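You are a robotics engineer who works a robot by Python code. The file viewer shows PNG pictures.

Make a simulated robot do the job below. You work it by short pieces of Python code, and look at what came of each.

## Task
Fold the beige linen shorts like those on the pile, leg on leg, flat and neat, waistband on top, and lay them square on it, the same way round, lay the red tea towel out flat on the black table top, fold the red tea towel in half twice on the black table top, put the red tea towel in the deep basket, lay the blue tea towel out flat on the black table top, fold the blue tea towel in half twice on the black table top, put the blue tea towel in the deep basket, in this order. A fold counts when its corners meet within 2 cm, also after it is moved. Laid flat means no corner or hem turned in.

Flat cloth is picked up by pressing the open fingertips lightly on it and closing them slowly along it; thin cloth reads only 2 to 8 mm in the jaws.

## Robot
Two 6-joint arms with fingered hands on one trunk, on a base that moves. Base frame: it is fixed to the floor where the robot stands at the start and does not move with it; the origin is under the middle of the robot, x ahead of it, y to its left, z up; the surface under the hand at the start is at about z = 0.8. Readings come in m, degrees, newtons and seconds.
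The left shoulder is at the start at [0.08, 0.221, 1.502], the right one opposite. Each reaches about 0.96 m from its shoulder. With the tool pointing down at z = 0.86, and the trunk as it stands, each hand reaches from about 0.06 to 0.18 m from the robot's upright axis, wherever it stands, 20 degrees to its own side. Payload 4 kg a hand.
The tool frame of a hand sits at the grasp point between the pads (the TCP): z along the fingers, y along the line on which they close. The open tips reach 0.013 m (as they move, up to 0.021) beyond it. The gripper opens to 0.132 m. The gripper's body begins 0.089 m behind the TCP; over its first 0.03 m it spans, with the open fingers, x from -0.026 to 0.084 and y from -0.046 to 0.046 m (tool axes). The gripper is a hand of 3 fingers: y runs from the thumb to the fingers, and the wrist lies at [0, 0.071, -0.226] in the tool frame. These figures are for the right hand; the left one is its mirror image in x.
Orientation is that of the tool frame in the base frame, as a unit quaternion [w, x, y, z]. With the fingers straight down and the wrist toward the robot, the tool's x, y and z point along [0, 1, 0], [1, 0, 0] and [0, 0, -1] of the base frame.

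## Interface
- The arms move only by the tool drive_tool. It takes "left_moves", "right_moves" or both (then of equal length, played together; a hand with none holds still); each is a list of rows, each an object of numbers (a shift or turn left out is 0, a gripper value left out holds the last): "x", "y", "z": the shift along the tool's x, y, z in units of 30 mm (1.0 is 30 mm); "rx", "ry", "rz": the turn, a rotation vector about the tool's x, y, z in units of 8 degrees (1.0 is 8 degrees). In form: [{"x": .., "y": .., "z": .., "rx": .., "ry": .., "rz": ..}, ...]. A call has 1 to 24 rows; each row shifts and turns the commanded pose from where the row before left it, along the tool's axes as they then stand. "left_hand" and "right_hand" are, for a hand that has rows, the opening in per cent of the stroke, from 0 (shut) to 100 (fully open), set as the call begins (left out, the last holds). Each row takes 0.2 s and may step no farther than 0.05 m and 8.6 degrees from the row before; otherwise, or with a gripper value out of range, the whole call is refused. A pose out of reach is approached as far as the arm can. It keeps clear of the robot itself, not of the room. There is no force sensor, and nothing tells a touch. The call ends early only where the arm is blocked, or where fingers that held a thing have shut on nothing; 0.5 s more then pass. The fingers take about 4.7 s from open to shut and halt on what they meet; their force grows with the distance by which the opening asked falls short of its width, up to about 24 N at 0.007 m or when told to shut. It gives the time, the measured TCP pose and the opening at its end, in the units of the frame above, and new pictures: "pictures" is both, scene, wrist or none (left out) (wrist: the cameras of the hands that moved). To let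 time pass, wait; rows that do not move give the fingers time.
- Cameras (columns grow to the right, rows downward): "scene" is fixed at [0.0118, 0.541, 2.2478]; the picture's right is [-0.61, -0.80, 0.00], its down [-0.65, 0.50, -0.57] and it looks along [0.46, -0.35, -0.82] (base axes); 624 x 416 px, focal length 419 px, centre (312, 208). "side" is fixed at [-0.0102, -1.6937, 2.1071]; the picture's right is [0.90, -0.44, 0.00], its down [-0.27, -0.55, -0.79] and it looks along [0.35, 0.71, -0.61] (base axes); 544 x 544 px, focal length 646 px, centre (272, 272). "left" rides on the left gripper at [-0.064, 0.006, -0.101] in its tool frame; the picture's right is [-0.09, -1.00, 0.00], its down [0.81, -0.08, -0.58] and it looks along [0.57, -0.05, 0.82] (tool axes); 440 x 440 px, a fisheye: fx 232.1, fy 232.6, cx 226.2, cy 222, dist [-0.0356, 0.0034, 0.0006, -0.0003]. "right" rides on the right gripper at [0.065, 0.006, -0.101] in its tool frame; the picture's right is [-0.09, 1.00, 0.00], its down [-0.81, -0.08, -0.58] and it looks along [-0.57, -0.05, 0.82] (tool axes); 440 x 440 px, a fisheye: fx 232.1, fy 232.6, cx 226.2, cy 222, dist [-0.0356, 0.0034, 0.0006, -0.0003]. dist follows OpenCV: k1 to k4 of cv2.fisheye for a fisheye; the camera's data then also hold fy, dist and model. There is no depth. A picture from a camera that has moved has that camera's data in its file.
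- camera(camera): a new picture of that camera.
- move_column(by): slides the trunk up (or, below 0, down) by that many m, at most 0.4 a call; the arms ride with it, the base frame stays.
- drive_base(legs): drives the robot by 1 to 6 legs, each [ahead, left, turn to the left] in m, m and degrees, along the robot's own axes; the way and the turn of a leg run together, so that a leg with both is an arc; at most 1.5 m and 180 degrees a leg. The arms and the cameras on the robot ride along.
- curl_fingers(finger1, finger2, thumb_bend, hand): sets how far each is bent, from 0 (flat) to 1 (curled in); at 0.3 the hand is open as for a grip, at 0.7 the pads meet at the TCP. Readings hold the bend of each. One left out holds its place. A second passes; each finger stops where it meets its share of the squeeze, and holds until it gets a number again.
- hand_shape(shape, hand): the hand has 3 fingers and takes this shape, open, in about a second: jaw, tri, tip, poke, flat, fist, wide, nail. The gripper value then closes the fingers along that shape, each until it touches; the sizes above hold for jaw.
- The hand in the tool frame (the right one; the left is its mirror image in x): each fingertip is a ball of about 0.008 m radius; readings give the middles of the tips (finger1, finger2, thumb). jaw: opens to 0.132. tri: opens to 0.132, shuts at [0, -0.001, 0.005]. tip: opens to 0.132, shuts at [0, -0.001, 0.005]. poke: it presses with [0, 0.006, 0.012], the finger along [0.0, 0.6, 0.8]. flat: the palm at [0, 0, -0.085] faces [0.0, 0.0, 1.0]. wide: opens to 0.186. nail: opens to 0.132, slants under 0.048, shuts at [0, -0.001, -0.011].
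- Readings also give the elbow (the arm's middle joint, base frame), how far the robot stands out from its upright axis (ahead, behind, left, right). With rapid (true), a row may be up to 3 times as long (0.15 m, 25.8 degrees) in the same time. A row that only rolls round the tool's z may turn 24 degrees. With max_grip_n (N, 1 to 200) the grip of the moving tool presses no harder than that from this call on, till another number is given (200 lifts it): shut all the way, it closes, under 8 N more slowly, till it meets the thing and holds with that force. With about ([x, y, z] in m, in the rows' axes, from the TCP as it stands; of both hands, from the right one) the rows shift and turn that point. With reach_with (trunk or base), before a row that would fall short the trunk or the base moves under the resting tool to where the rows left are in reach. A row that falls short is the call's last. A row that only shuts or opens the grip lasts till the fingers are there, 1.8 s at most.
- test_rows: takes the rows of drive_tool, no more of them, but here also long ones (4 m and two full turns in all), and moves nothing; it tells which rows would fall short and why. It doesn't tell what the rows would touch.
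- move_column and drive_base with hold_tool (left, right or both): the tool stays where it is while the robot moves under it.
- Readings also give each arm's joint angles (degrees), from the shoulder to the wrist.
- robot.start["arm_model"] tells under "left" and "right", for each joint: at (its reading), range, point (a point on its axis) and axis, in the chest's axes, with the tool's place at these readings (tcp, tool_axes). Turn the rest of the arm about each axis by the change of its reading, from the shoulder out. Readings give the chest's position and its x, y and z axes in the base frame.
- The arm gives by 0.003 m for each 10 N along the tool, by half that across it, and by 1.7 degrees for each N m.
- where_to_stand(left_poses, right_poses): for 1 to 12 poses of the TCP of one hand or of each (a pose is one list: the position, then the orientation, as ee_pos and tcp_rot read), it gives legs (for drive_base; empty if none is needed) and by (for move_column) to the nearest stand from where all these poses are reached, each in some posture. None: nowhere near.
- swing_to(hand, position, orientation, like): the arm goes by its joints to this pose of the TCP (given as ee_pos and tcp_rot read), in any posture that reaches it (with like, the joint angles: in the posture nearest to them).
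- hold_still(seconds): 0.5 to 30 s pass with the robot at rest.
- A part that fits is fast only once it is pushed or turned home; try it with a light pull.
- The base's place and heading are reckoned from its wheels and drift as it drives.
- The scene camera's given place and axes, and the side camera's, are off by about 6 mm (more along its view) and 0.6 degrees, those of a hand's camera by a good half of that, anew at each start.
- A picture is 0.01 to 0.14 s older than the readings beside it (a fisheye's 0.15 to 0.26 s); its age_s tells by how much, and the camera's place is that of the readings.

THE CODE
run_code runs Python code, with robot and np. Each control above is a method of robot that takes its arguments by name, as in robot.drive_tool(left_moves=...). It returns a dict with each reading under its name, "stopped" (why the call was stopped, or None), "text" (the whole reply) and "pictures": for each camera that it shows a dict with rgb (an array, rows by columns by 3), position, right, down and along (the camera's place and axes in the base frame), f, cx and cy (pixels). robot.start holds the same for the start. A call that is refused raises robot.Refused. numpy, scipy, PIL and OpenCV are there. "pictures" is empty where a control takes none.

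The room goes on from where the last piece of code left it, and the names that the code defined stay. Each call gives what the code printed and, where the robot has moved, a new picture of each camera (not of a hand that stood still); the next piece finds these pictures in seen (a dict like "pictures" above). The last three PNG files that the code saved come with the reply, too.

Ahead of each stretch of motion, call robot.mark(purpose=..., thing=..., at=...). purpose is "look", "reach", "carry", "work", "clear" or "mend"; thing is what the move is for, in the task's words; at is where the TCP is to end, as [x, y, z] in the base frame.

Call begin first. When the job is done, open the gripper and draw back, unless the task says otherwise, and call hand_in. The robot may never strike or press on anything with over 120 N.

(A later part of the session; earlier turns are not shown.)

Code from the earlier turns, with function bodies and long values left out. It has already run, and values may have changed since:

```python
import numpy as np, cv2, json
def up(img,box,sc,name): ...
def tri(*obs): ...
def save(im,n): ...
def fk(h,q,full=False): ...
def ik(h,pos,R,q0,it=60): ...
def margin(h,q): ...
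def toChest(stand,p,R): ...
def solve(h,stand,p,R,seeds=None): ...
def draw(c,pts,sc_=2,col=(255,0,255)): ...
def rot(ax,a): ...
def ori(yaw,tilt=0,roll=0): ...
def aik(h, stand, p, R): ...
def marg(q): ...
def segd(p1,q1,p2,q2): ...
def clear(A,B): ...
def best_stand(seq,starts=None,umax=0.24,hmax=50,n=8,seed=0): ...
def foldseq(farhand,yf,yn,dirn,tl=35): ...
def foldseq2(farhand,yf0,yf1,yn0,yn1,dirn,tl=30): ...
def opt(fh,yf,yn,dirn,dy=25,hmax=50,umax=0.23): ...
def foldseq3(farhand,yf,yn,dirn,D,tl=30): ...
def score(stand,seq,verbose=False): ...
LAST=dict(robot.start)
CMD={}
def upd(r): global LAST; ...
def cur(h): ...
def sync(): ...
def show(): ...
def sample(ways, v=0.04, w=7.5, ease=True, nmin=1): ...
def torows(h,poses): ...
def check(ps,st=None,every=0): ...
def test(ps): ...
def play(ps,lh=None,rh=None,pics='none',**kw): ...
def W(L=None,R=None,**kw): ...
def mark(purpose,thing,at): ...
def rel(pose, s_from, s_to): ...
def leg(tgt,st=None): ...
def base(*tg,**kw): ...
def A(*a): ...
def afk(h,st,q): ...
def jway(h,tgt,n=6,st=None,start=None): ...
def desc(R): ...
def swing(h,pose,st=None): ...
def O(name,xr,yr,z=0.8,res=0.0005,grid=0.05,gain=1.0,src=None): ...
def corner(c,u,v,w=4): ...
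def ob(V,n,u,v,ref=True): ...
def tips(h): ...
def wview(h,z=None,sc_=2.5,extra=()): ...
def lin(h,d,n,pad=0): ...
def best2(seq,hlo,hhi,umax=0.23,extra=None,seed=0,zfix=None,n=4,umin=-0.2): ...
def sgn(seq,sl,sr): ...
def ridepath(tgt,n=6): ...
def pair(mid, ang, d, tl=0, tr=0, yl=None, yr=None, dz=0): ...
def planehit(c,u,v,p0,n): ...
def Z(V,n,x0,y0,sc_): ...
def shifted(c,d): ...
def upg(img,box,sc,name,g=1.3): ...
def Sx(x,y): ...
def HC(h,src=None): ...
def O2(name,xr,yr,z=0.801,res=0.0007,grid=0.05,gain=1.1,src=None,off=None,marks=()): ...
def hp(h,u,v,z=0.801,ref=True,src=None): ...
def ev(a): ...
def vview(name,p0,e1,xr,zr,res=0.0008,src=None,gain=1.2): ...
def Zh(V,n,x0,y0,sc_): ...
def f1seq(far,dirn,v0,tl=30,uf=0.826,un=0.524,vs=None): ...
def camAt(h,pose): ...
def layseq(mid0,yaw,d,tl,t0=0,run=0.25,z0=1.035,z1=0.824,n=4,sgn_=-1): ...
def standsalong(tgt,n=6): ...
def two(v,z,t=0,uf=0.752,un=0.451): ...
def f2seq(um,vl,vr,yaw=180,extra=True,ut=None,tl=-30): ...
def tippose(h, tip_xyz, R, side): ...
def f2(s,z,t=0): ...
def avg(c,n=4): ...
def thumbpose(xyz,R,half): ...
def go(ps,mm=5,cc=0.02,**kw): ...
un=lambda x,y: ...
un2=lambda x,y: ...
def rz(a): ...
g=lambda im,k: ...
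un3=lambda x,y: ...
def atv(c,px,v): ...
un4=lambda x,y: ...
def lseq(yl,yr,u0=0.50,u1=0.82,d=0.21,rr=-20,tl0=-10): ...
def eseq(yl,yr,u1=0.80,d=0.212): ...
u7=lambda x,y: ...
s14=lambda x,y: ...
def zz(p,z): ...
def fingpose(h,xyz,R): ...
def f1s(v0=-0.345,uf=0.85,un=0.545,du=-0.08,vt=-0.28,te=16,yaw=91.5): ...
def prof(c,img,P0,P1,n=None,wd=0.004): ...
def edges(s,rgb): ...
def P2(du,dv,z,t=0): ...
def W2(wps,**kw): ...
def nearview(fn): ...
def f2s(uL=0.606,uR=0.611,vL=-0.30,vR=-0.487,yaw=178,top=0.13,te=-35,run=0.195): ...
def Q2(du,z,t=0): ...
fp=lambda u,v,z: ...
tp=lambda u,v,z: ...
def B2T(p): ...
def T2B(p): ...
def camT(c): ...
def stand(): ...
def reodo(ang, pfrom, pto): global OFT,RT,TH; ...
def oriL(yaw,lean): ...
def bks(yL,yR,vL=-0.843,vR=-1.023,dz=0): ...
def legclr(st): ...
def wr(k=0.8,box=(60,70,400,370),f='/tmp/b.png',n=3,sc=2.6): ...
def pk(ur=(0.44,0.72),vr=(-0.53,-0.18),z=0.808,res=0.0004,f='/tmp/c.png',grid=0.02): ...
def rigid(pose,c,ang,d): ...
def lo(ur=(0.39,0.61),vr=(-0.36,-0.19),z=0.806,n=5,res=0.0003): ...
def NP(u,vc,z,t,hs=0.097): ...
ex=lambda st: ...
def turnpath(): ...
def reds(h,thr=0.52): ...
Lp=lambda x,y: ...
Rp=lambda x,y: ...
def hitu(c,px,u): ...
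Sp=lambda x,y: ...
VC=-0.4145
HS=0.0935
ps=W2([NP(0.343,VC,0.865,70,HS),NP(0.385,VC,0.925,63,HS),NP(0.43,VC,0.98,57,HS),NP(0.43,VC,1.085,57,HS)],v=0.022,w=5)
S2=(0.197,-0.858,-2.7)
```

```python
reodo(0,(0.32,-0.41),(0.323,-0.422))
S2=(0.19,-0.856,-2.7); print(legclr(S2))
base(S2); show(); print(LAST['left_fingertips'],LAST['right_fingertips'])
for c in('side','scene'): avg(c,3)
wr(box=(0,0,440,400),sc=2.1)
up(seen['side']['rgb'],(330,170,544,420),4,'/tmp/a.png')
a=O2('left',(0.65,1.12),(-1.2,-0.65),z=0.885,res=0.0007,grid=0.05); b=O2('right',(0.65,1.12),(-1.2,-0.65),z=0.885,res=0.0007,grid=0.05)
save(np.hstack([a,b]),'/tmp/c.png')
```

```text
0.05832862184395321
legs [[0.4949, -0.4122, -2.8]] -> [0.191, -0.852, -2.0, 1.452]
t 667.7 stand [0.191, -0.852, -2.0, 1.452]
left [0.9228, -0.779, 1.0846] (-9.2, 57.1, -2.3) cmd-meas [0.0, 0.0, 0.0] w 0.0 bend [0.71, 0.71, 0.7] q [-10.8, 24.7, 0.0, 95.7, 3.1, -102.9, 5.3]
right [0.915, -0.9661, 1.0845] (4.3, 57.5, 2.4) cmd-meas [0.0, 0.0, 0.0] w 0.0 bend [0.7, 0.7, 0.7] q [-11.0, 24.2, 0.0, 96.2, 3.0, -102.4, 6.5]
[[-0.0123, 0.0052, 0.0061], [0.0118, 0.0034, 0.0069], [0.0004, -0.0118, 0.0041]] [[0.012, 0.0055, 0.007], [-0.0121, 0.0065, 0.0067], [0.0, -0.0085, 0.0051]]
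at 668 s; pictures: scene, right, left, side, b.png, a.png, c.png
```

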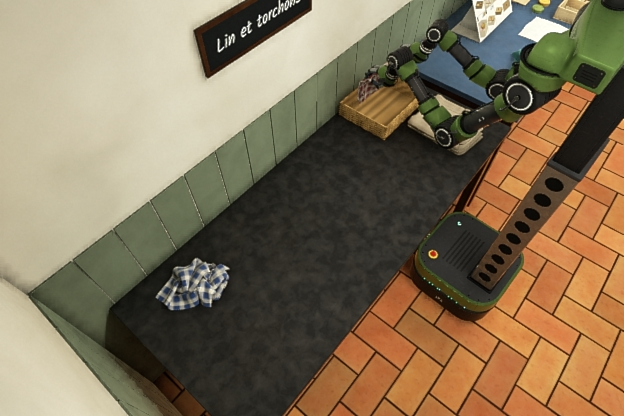

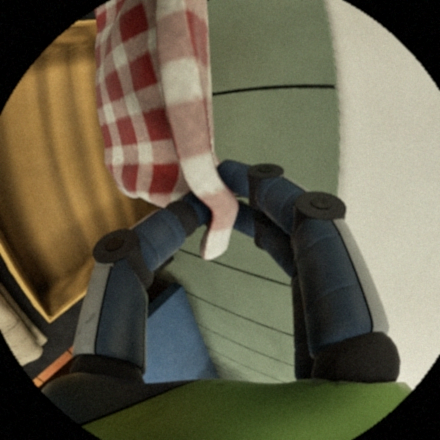

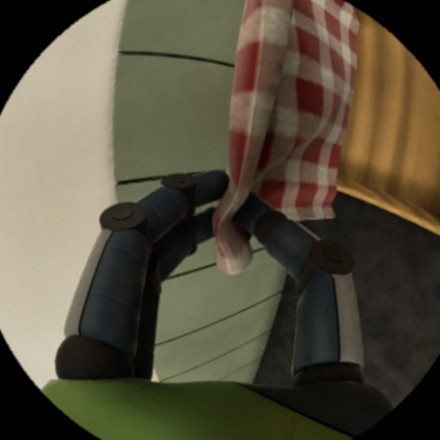

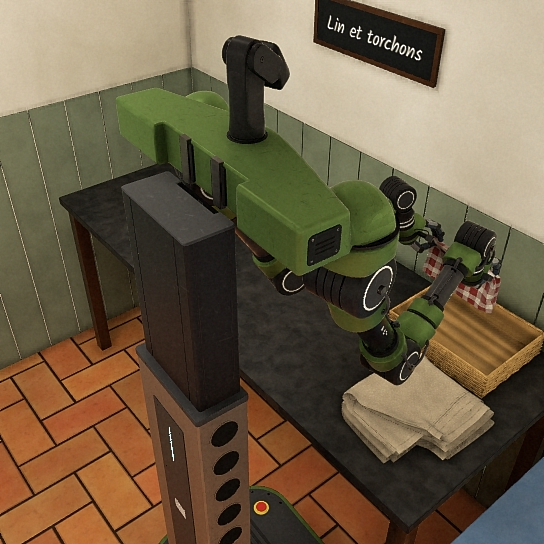

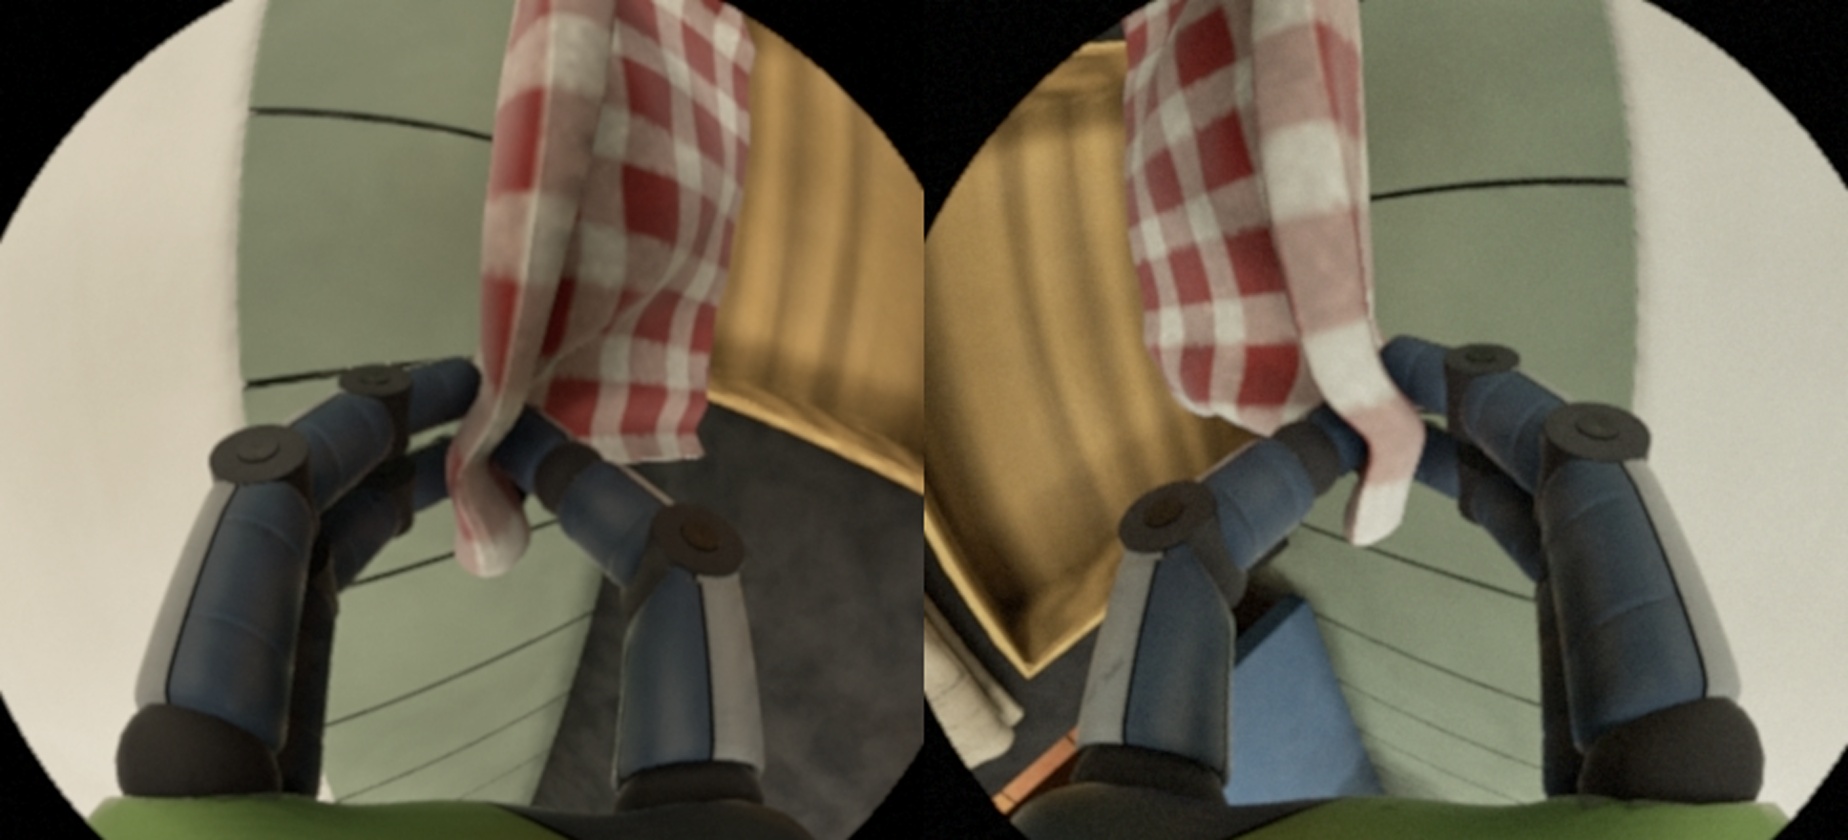

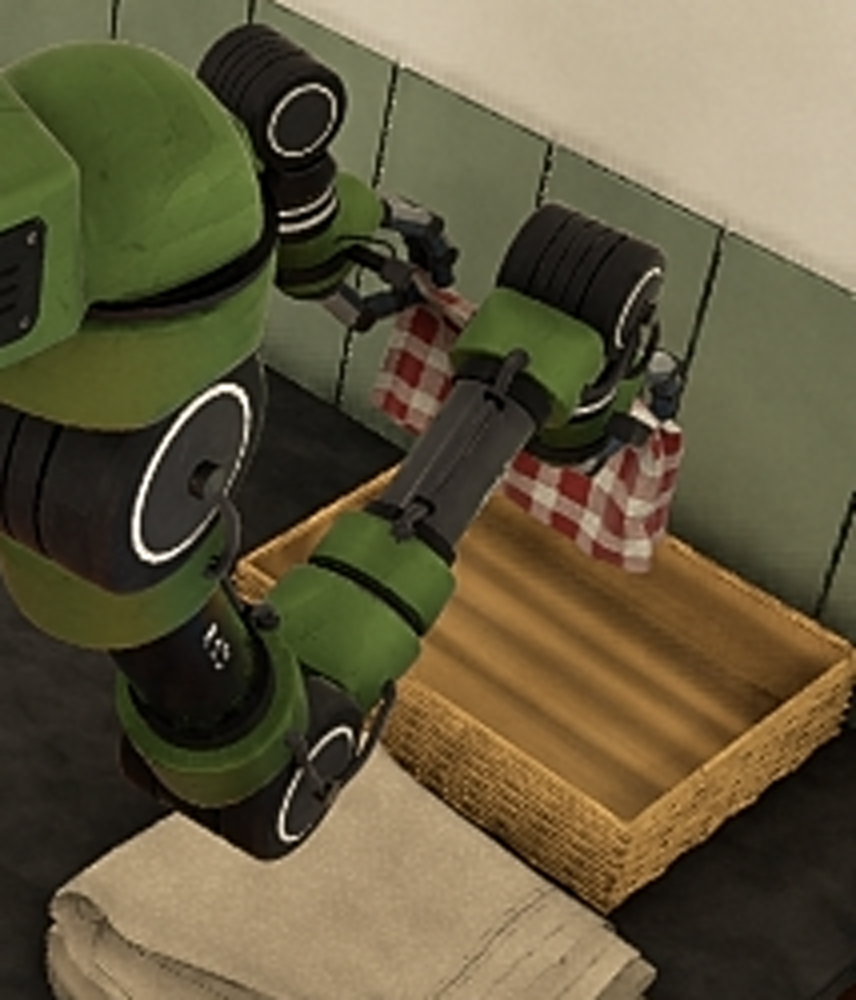

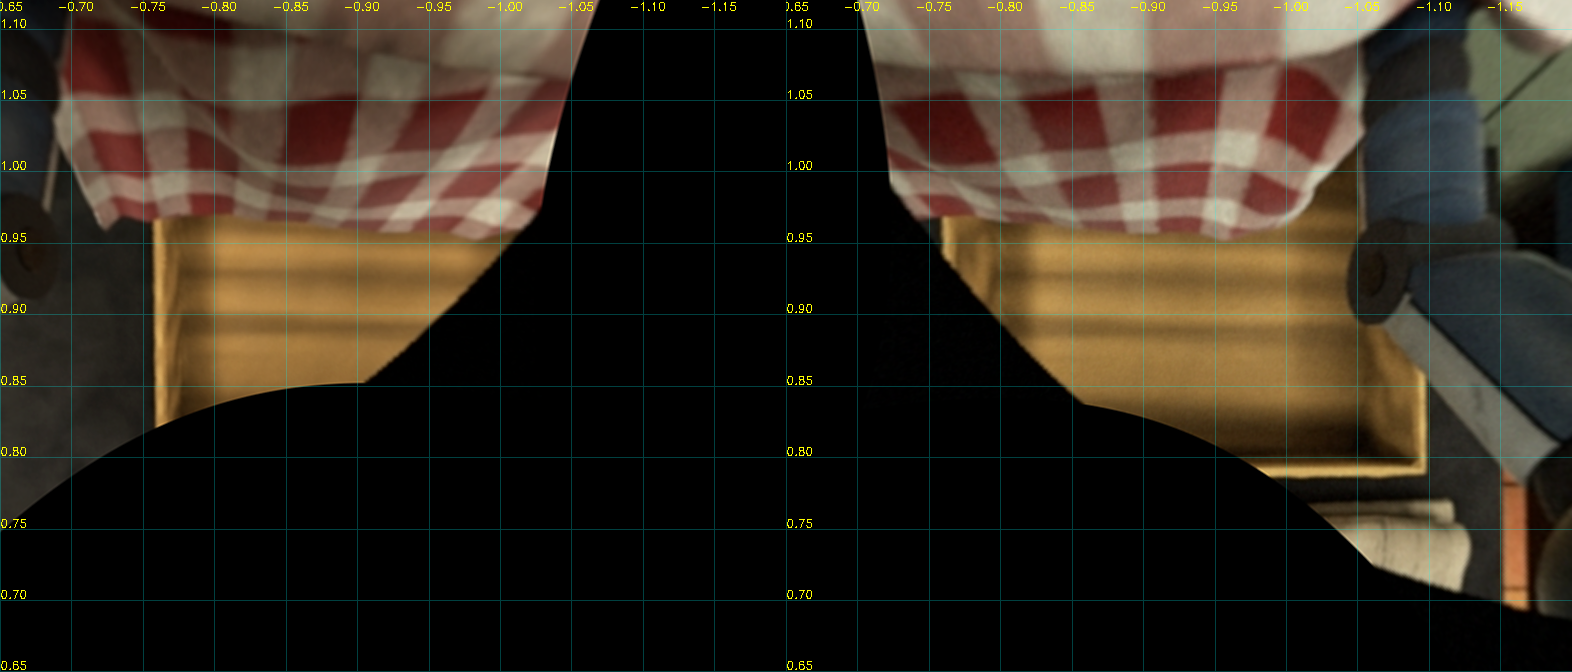

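```python
reodo(0,(0.786,-0.928),(0.773,-0.9325)); show()
cl,cr=HC('left'),HC('right'); sd=camT(seen['side'])
print('bottom-left corner',tri((cl,700/2.1,455/2.1),(sd,330+380/4,170+405/4)))
print('bottom-right corner',tri((cr,(1180-924)/2.1,402/2.1),(sd,330+645/4,170+570/4)))
BC=-0.9325
lay=[NP(0.965,BC+0.015,1.05,54,HS),NP(1.003,BC,0.99,49,HS),NP(1.0,BC,0.957,45,HS),NP(0.965,BC,0.935,38,HS),NP(0.915,BC,0.885,28,HS),NP(0.872,BC,0.833,17,HS),NP(0.866,BC,0.89,22,HS),NP(0.86,BC,0.97,42,HS)]
st=stand()
for z in(1.452,1.42,1.40,1.38): print(z,round(score((st[0],st[1],st[2],z),lay,z in(1.452,1.40)),1))
```

```text
t 667.7 stand [0.178, -0.857, -2.0, 1.452]
left [0.9098, -0.7835, 1.0846] (-9.2, 57.1, -2.3) cmd-meas [0.0, 0.0, 0.0] w 0.0 bend [0.71, 0.71, 0.7] q [-10.8, 24.7, 0.0, 95.7, 3.1, -102.9, 5.3]
right [0.902, -0.9706, 1.0845] (4.3, 57.5, 2.4) cmd-meas [0.0, 0.0, 0.0] w 0.0 bend [0.7, 0.7, 0.7] q [-11.0, 24.2, 0.0, 96.2, 3.0, -102.4, 6.5]
bottom-left corner (array([ 0.91963713, -0.75345683,  0.94710923]), [0.0037, 0.0037])
bottom-right corner (array([ 0.92427457, -0.98853835,  0.94118395]), [0.0009, 0.0009])
{'left': [-13.0, 34.0, 75.0, 2.0, -93.0, 10.0], 'right': [-6.0, 33.0, 76.0, 5.0, -95.0, -1.0]} clr 0.117
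{'left': [-13.0, 45.0, 47.0, 4.0, -82.0, 10.0], 'right': [-4.0, 43.0, 51.0, 6.0, -84.0, -4.0]} clr 0.117
{'left': [-13.0, 49.0, 35.0, 5.0, -77.0, 9.0], 'right': [-4.0, 47.0, 39.0, 6.0, -81.0, -4.0]} clr 0.117
{'left': [-13.0, 47.0, 37.0, 6.0, -84.0, 10.0], 'right': [-4.0, 45.0, 42.0, 6.0, -88.0, -3.0]} clr 0.117
{'left': [-14.0, 47.0, 30.0, 9.0, -87.0, 10.0], 'right': [-4.0, 44.0, 36.0, 7.0, -92.0, -3.0]} clr 0.117
{'left': [-14.0, 51.0, 6.0, 12.0, -86.0, 9.0], 'right': [-4.0, 51.0, 9.0, 7.0, -88.0, -3.0]} clr 0.117
{'left': [-14.0, 38.0, 47.0, 11.0, -101.0, 13.0], 'right': [-4.0, 36.0, 51.0, 7.0, -105.0, -1.0]} clr 0.117
{'left': [-17.0, 23.0, 83.0, 5.0, -102.0, 15.0], 'right': [-5.0, 21.0, 86.0, 6.0, -105.0, -1.0]} clr 0.117
1.452 -26.2
1.42 -18.2
{'left': [-13.0, 36.0, 79.0, 2.0, -101.0, 10.0], 'right': [-6.0, 36.0, 81.0, 5.0, -102.0, -0.0]} clr 0.117
{'left': [-13.0, 45.0, 56.0, 4.0, -90.0, 10.0], 'right': [-4.0, 43.0, 59.0, 6.0, -93.0, -3.0]} clr 0.117
{'left': [-13.0, 47.0, 47.0, 5.0, -88.0, 10.0], 'right': [-4.0, 45.0, 50.0, 6.0, -90.0, -3.0]} clr 0.117
{'left': [-13.0, 45.0, 49.0, 6.0, -95.0, 11.0], 'right': [-4.0, 43.0, 52.0, 6.0, -97.0, -2.0]} clr 0.117
{'left': [-14.0, 43.0, 46.0, 9.0, -99.0, 12.0], 'right': [-4.0, 41.0, 50.0, 7.0, -103.0, -2.0]} clr 0.117
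{'left': [-14.0, 47.0, 31.0, 12.0, -98.0, 11.0], 'right': [-4.0, 44.0, 36.0, 7.0, -103.0, -2.0]} clr 0.117
{'left': [-14.0, 37.0, 58.0, 12.0, -111.0, 15.0], 'right': [-4.0, 36.0, 61.0, 7.0, -114.0, 0.0]} clr 0.117
{'left': [-17.0, 25.0, 89.0, 5.0, -110.0, 16.0], 'right': [-5.0, 23.0, 92.0, 7.0, -112.0, -0.0]} clr 0.117
1.4 -1.5
1.38 -2.4
at 668 s; pictures: none, as the robot has not moved
```

```python
upd(robot.move_column(by=-0.05)); sync()
lay=[NP(0.955,BC+0.012,1.025,54,HS),NP(1.0,BC,0.985,48,HS),NP(0.999,BC,0.965,45,HS)]
ps=W2(lay,v=0.018,w=5); go(ps); show(); wr(box=(0,0,440,400),sc=2.1)
up(avg('side',3)['rgb'],(350,200,544,420),4.5,'/tmp/a.png'); up(avg('scene',3)['rgb'],(320,30,460,160),6,'/tmp/c.png')
```

```text
rows 10 margin (13.2, 'left', 0, [-11.0, 25.0, 94.0, 3.0, -102.0, 6.0]) clear (0.117, 3) jump 8 minj4 49
t 672.9 stand [0.178, -0.857, -2.0, 1.402]
left [0.9988, -0.8387, 0.964] (-5.7, 45.4, -3.9) cmd-meas [0.2, -0.3, 1.0] w 0.0 bend [0.71, 0.71, 0.7] q [-13.6, 46.8, 0.0, 49.9, 4.5, -90.3, 10.3]
right [0.9979, -1.0262, 0.9641] (5.6, 45.4, 4.0) cmd-meas [1.1, 0.2, 0.9] w 0.0 bend [0.7, 0.7, 0.7] q [-3.7, 44.5, 0.0, 54.1, 6.0, -93.4, -3.0]
at 673 s; pictures: scene, right, left, side, b.png, a.png, c.png
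```

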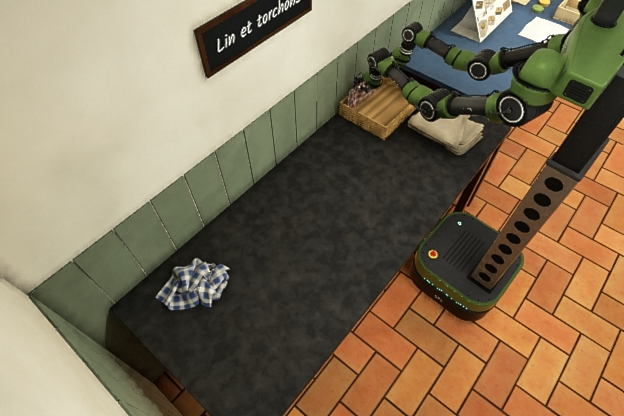

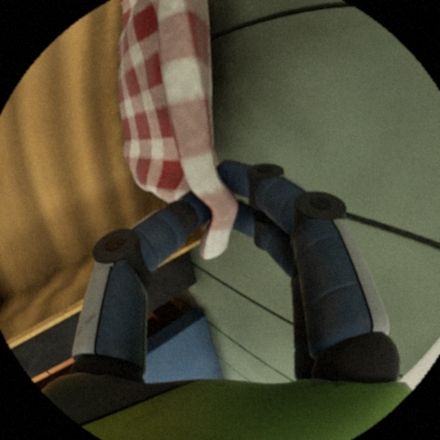

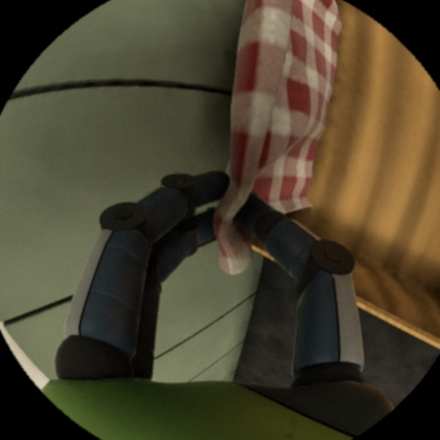

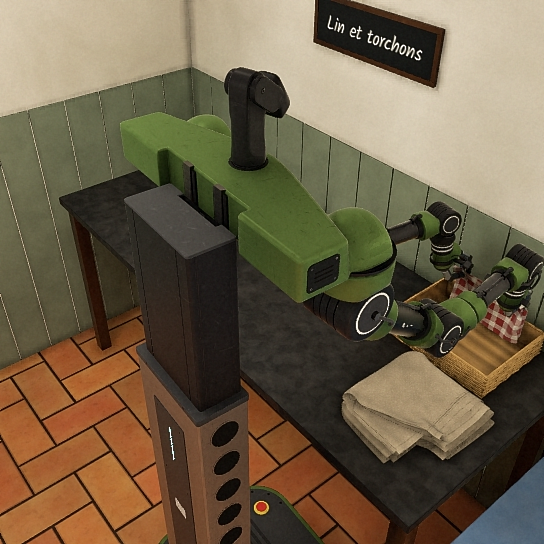

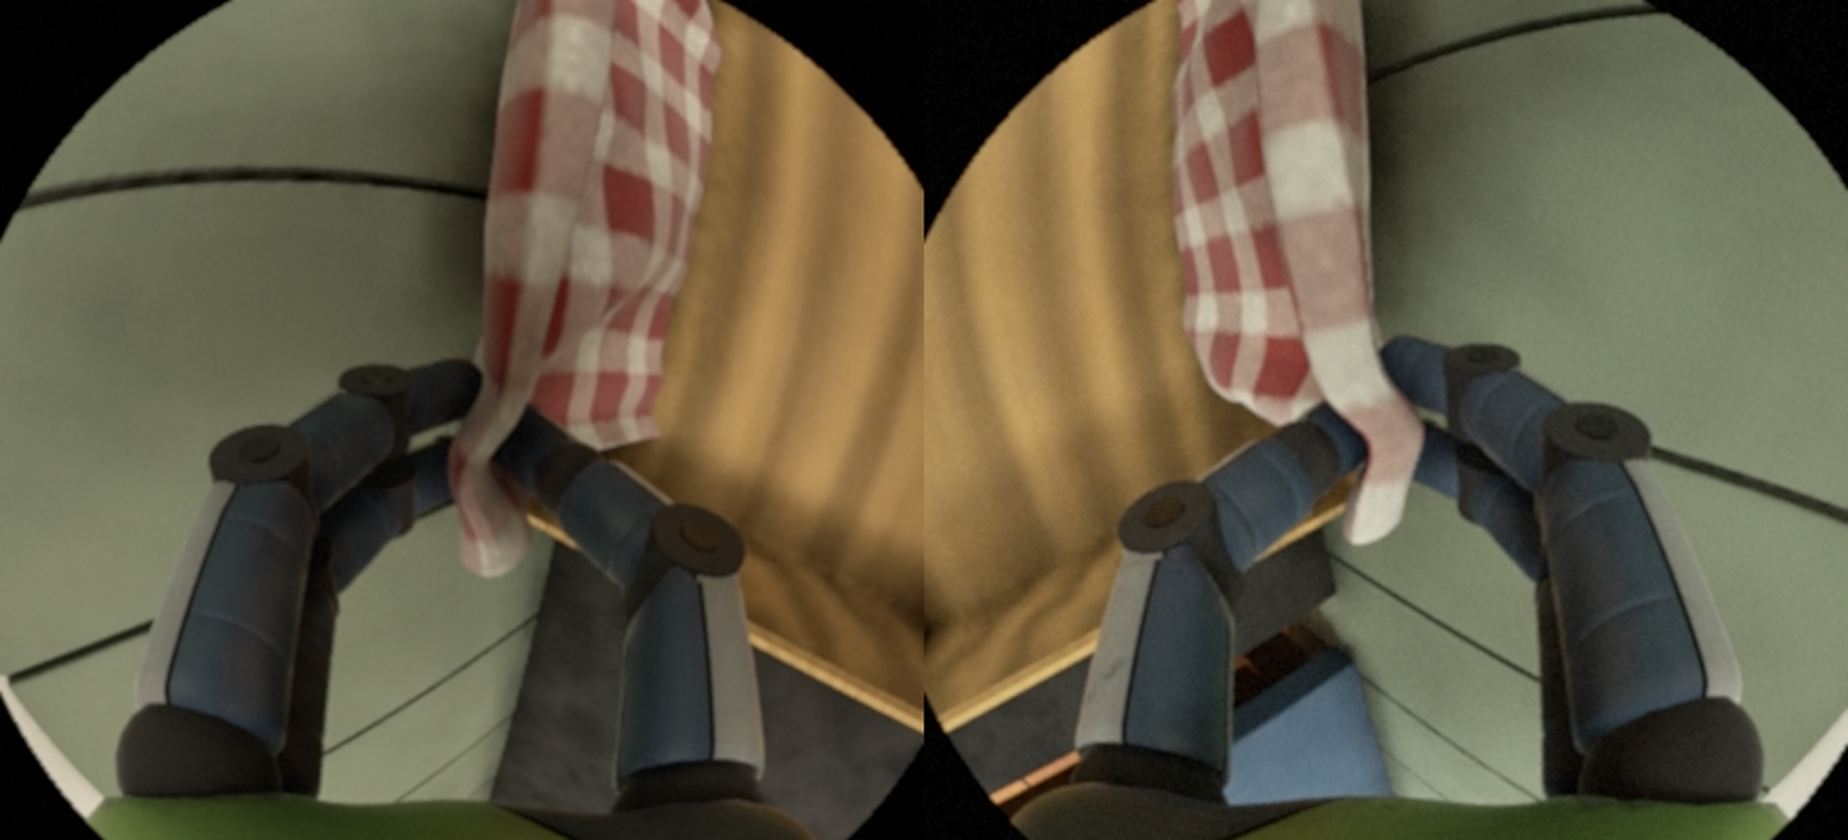

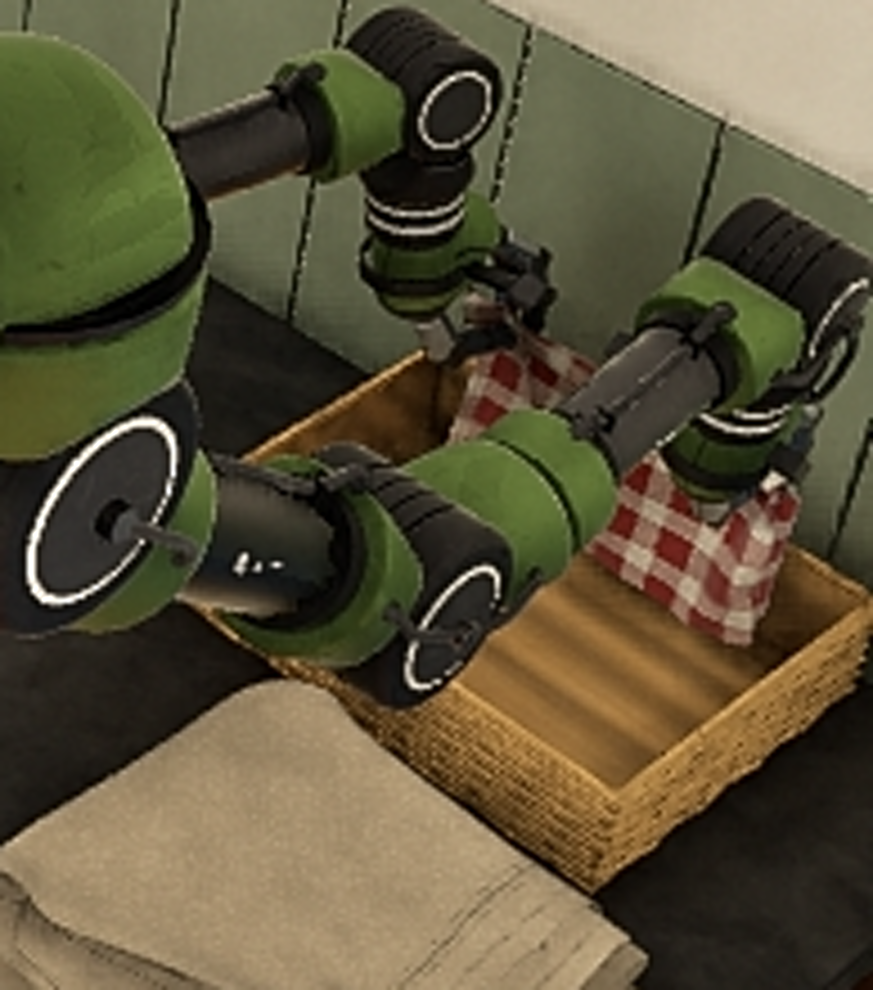

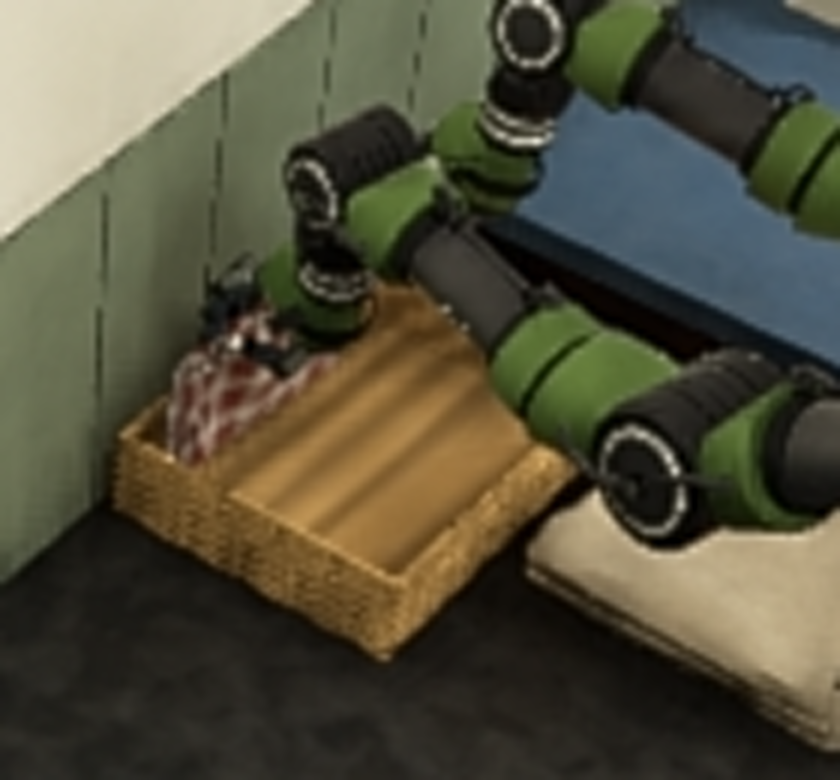

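```python
lay=[NP(0.990,BC,0.948,43,HS),NP(0.962,BC,0.930,38,HS),NP(0.917,BC,0.887,29,HS),NP(0.882,BC,0.848,21,HS)]
ps=W2(lay,v=0.013,w=4); go(ps); show(); wr(box=(0,0,440,400),sc=2.1)
up(avg('side',3)['rgb'],(350,200,544,420),4.5,'/tmp/a.png'); up(avg('scene',3)['rgb'],(320,30,460,160),6,'/tmp/c.png')
```

```text
rows 15 margin (11.5, 'right', 14, [-4.0, 41.0, 44.0, 7.0, -104.0, -1.0]) clear (0.117, 0) jump 2 minj4 39
t 676.9 stand [0.178, -0.856, -2.0, 1.402]
left [0.8821, -0.8389, 0.8469] (-2.8, 21.3, -7.1) cmd-meas [-0.1, -0.1, 1.1] w 0.0 bend [0.71, 0.71, 0.7] q [-14.1, 43.5, 0.0, 40.6, 11.5, -100.6, 12.5]
right [0.8815, -1.0262, 0.847] (2.8, 21.4, 7.1) cmd-meas [0.5, 0.2, 1.0] w 0.0 bend [0.7, 0.7, 0.7] q [-3.7, 40.5, 0.0, 46.0, 7.1, -105.2, -1.5]
at 679 s; pictures: scene, right, left, side, b.png, a.png, c.png
```

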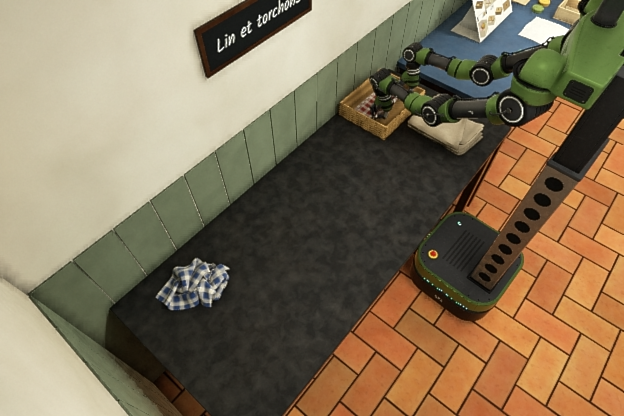

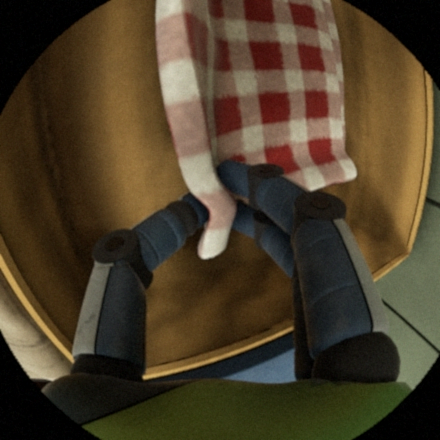

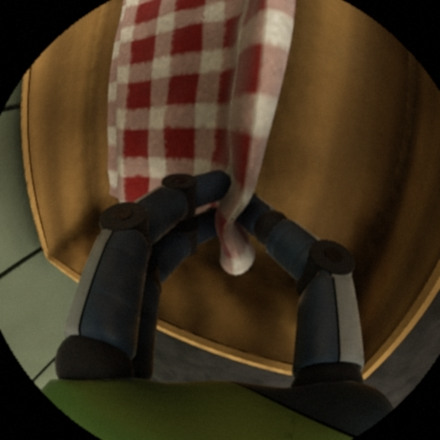

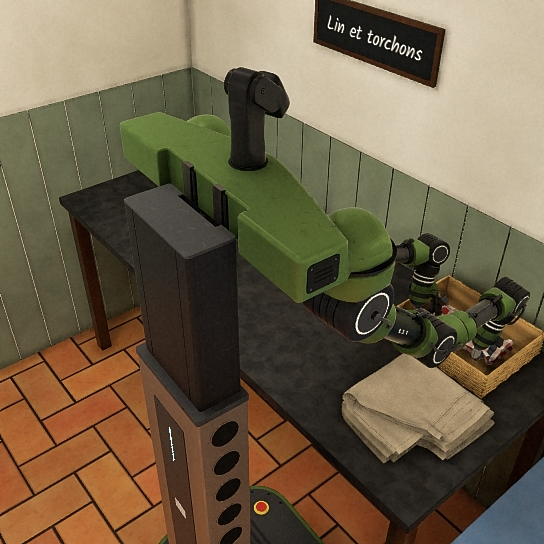

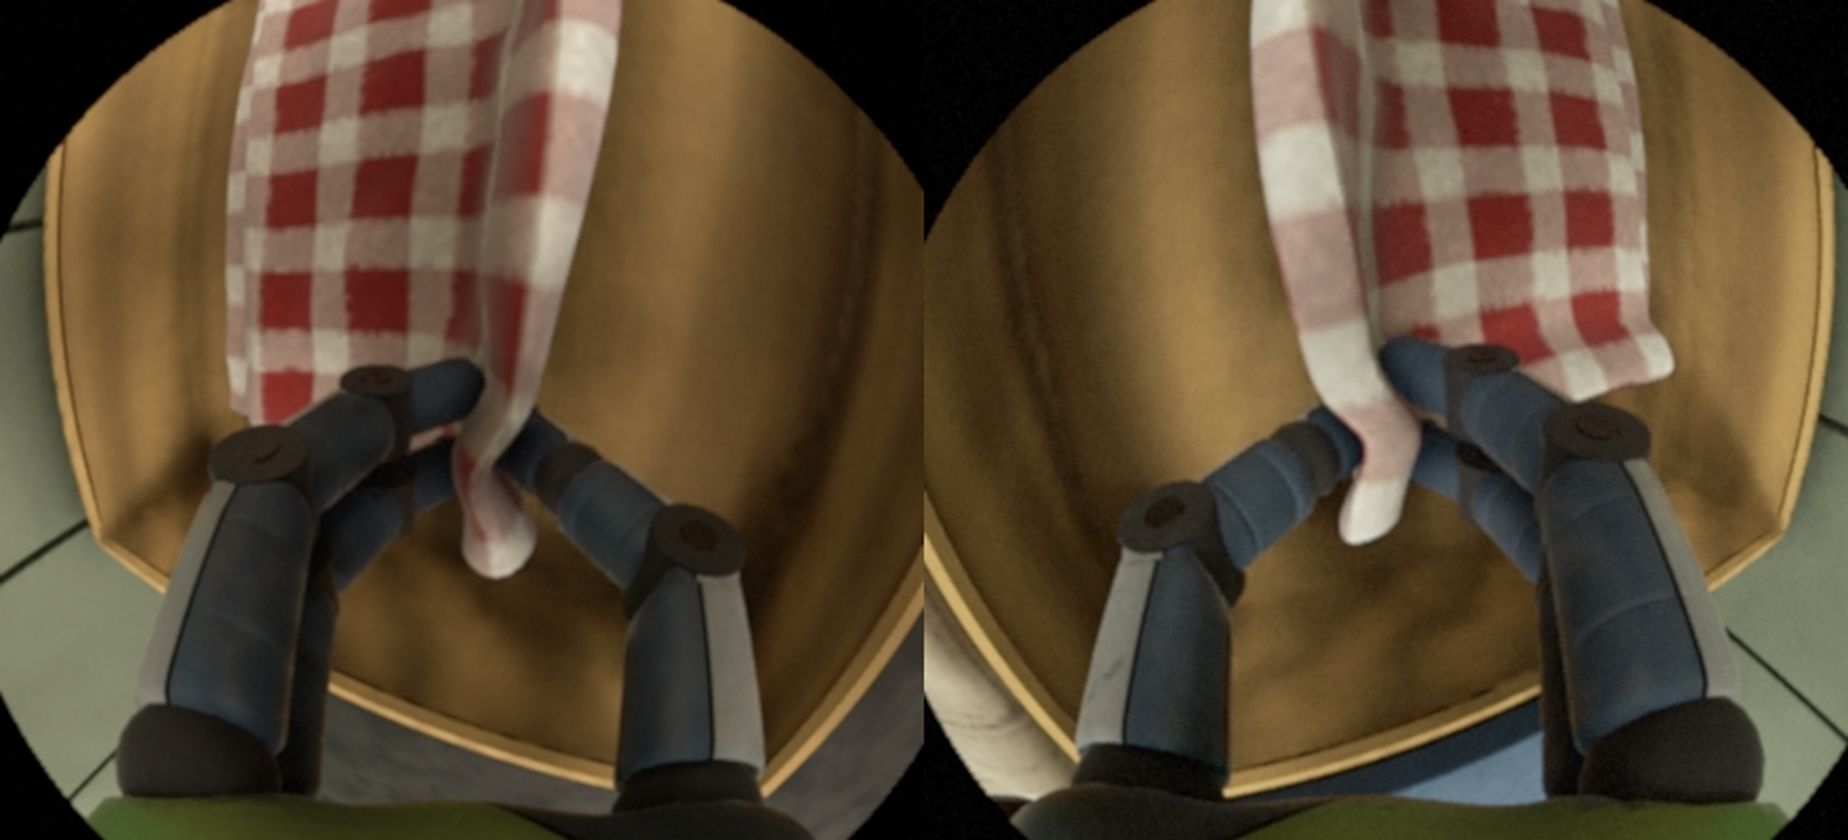

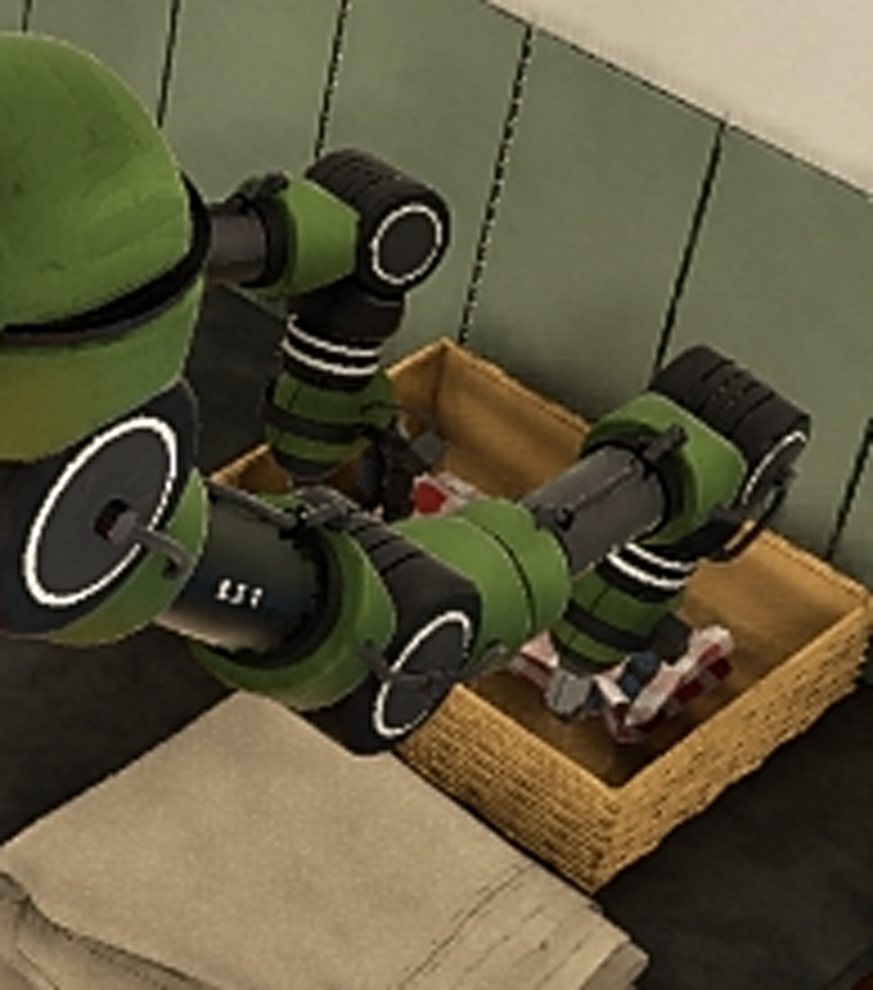

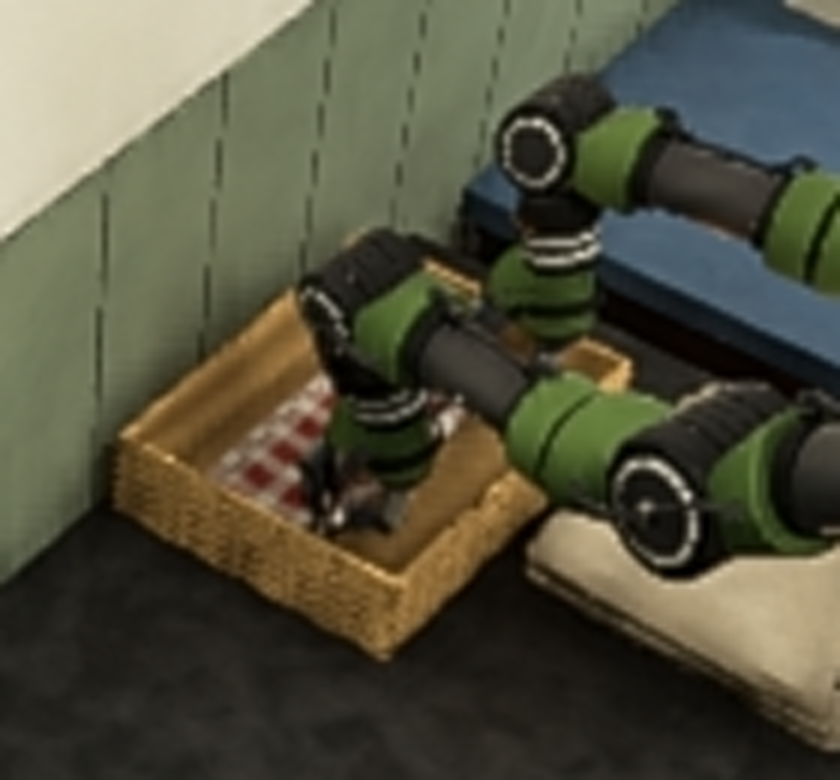

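```python
ps=W2([NP(0.869,BC,0.833,19,HS)],v=0.006,w=2); go(ps)
mark('clear','red tea towel',(0.86,BC-HS,0.97))
ps={h:[CMD[h]]*4 for h in('left','right')}; go(ps,lh=22,rh=22); show(); wr(box=(0,0,440,400),sc=2.1)
```

```text
rows 5 margin (11.5, 'right', 1, [-4.0, 41.0, 43.0, 7.0, -104.0, -1.0]) clear (0.117, 0) jump 1 minj4 38
rows 4 margin (11.6, 'right', 3, [-4.0, 41.0, 42.0, 7.0, -103.0, -1.0]) clear (0.117, 0) jump 0 minj4 38
t 684.3 stand [0.178, -0.857, -2.0, 1.402]
left [0.8693, -0.8384, 0.8317] (-2.5, 19.4, -7.0) cmd-meas [-0.3, -0.6, 1.3] w 0.0301 bend [0.61, 0.61, 0.61] q [-14.3, 43.0, 0.0, 39.0, 11.8, -100.3, 12.6]
right [0.869, -1.0261, 0.8323] (2.4, 19.2, 7.0) cmd-meas [-0.0, 0.1, 0.7] w 0.0298 bend [0.61, 0.61, 0.61] q [-3.8, 40.3, 0.0, 44.1, 6.9, -105.1, -1.3]
at 684 s; pictures: scene, right, left, side, b.png
```

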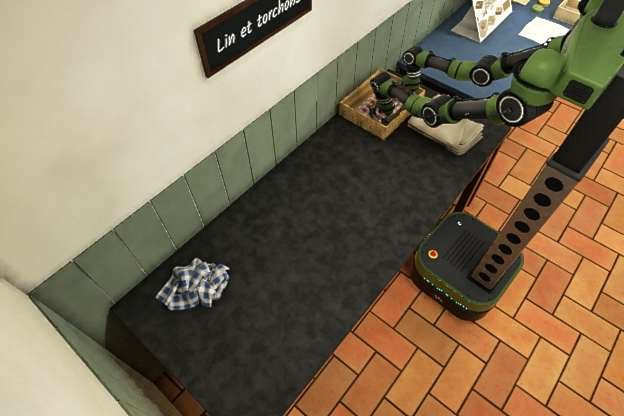

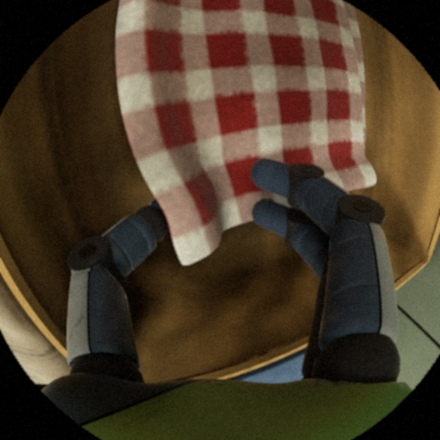

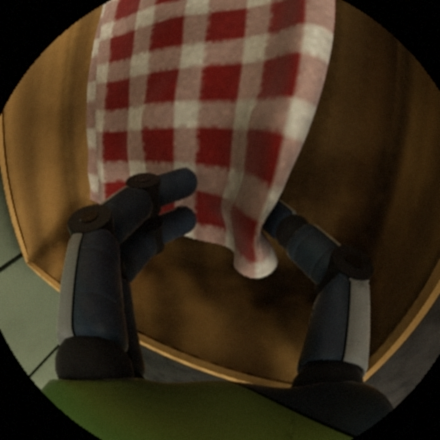

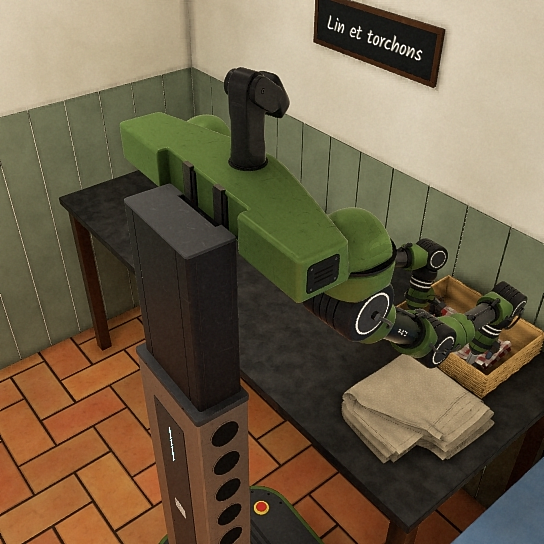

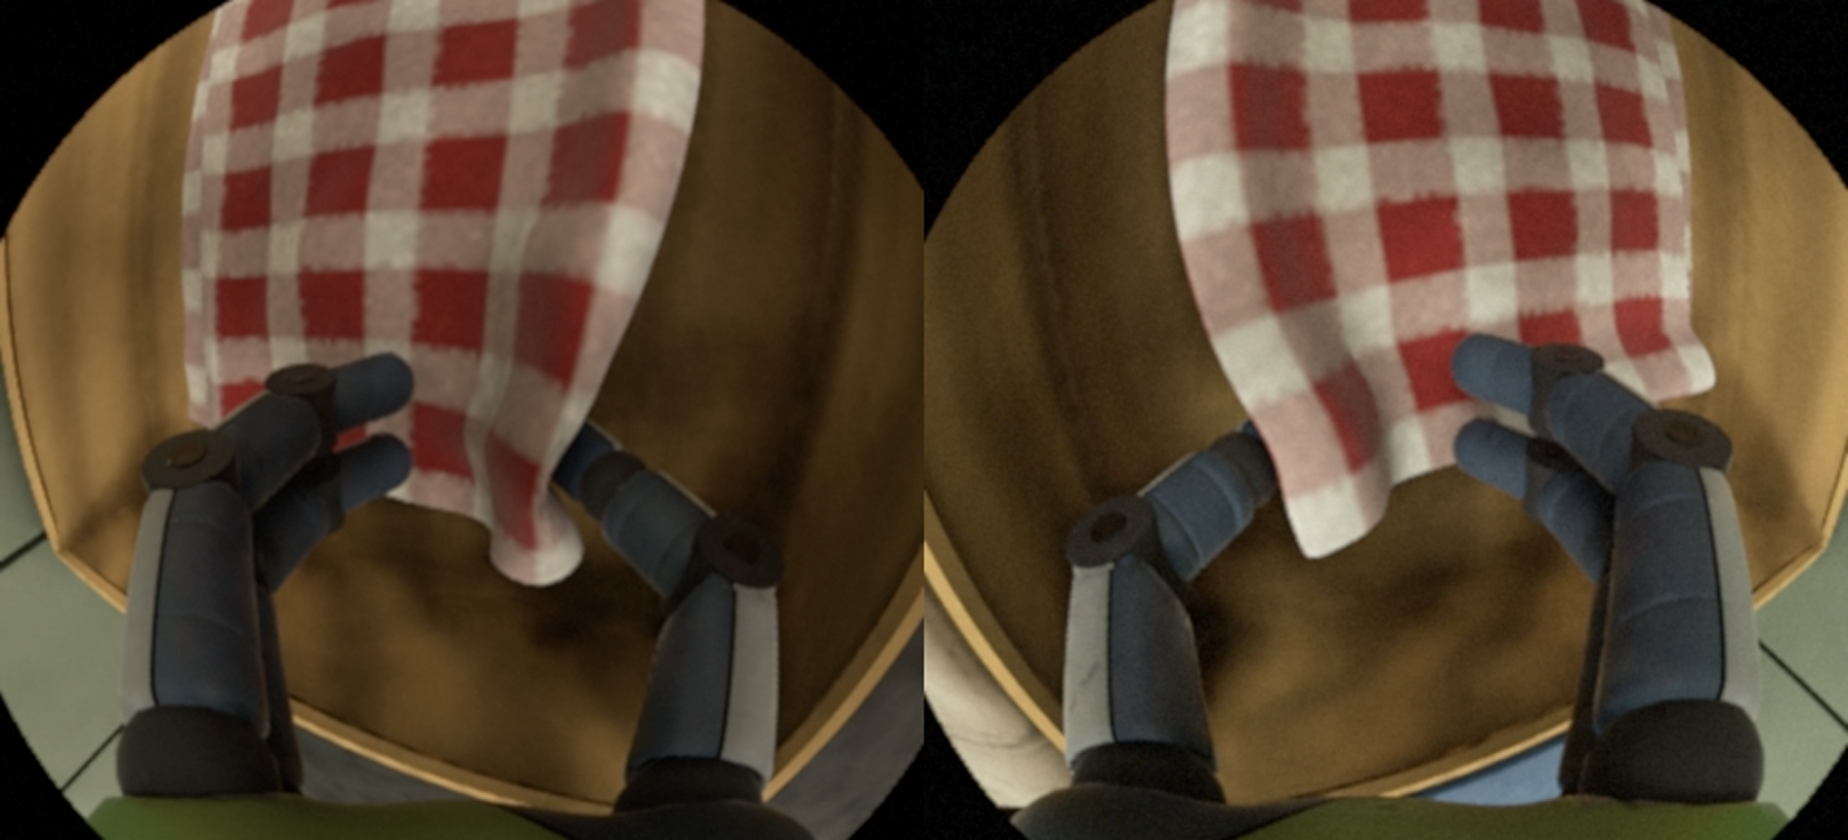

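```python
ps=W2([NP(0.865,BC,0.855,21,HS),NP(0.853,BC,0.885,28,HS),NP(0.86,BC,0.93,38,HS)],v=0.013,w=4); go(ps); show(); wr(box=(0,0,440,400),sc=2.1)
pk(ur=(0.77,1.05),vr=(-1.11,-0.76),z=0.812)
```

```text
rows 10 margin (3.8, 'right', 4, [-4.0, 29.0, 70.0, 7.0, -111.0, -0.0]) clear (0.117, 0) jump 7 minj4 41
Traceback (most recent call last):
  File "code331", line 1, in <module>
    ps=W2([NP(0.865,BC,0.855,21,HS),NP(0.853,BC,0.885,28,HS),NP(0.86,BC,0.93,38,HS)],v=0.013,w=4); go(ps); show(); wr(box=(0,0,440,400),sc=2.1)
                                                                                                   ~~^^^^
  File "code188", line 4, in go
    if m[0]<mm or m[1]<cc: raise RuntimeError('path not OK %s'%(m,))
                           ^^^^^^^^^^^^^^^^^^^^^^^^^^^^^^^^^^^^^^^^^
RuntimeError: path not OK (3.8, 0.117, np.float64(7.285630921500797))
at 684 s; pictures: none, as the robot has not moved
```

```python
ps=W2([NP(0.867,BC,0.855,23,HS),NP(0.858,BC,0.887,32,HS),NP(0.865,BC,0.93,40,HS)],v=0.013,w=4); go(ps); show(); wr(box=(0,0,440,400),sc=2.1)
pk(ur=(0.77,1.05),vr=(-1.11,-0.76),z=0.812)
```

```text
rows 10 margin (6.7, 'right', 4, [-4.0, 27.0, 73.0, 7.0, -108.0, -1.0]) clear (0.117, 0) jump 7 minj4 42
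t 686.9 stand [0.178, -0.857, -2.0, 1.402]
left [0.8645, -0.8384, 0.9289] (-5.0, 40.5, -4.6) cmd-meas [0.5, -0.6, 1.1] w 0.0301 bend [0.61, 0.61, 0.61] q [-16.9, 25.6, 0.0, 82.0, 5.9, -105.6, 15.5]
right [0.8642, -1.0259, 0.9294] (4.8, 40.2, 4.6) cmd-meas [0.8, -0.1, 0.6] w 0.0298 bend [0.61, 0.61, 0.61] q [-4.2, 23.6, 0.0, 85.3, 6.3, -108.8, -0.7]
at 687 s; pictures: scene, right, left, side, b.png, c.png
```

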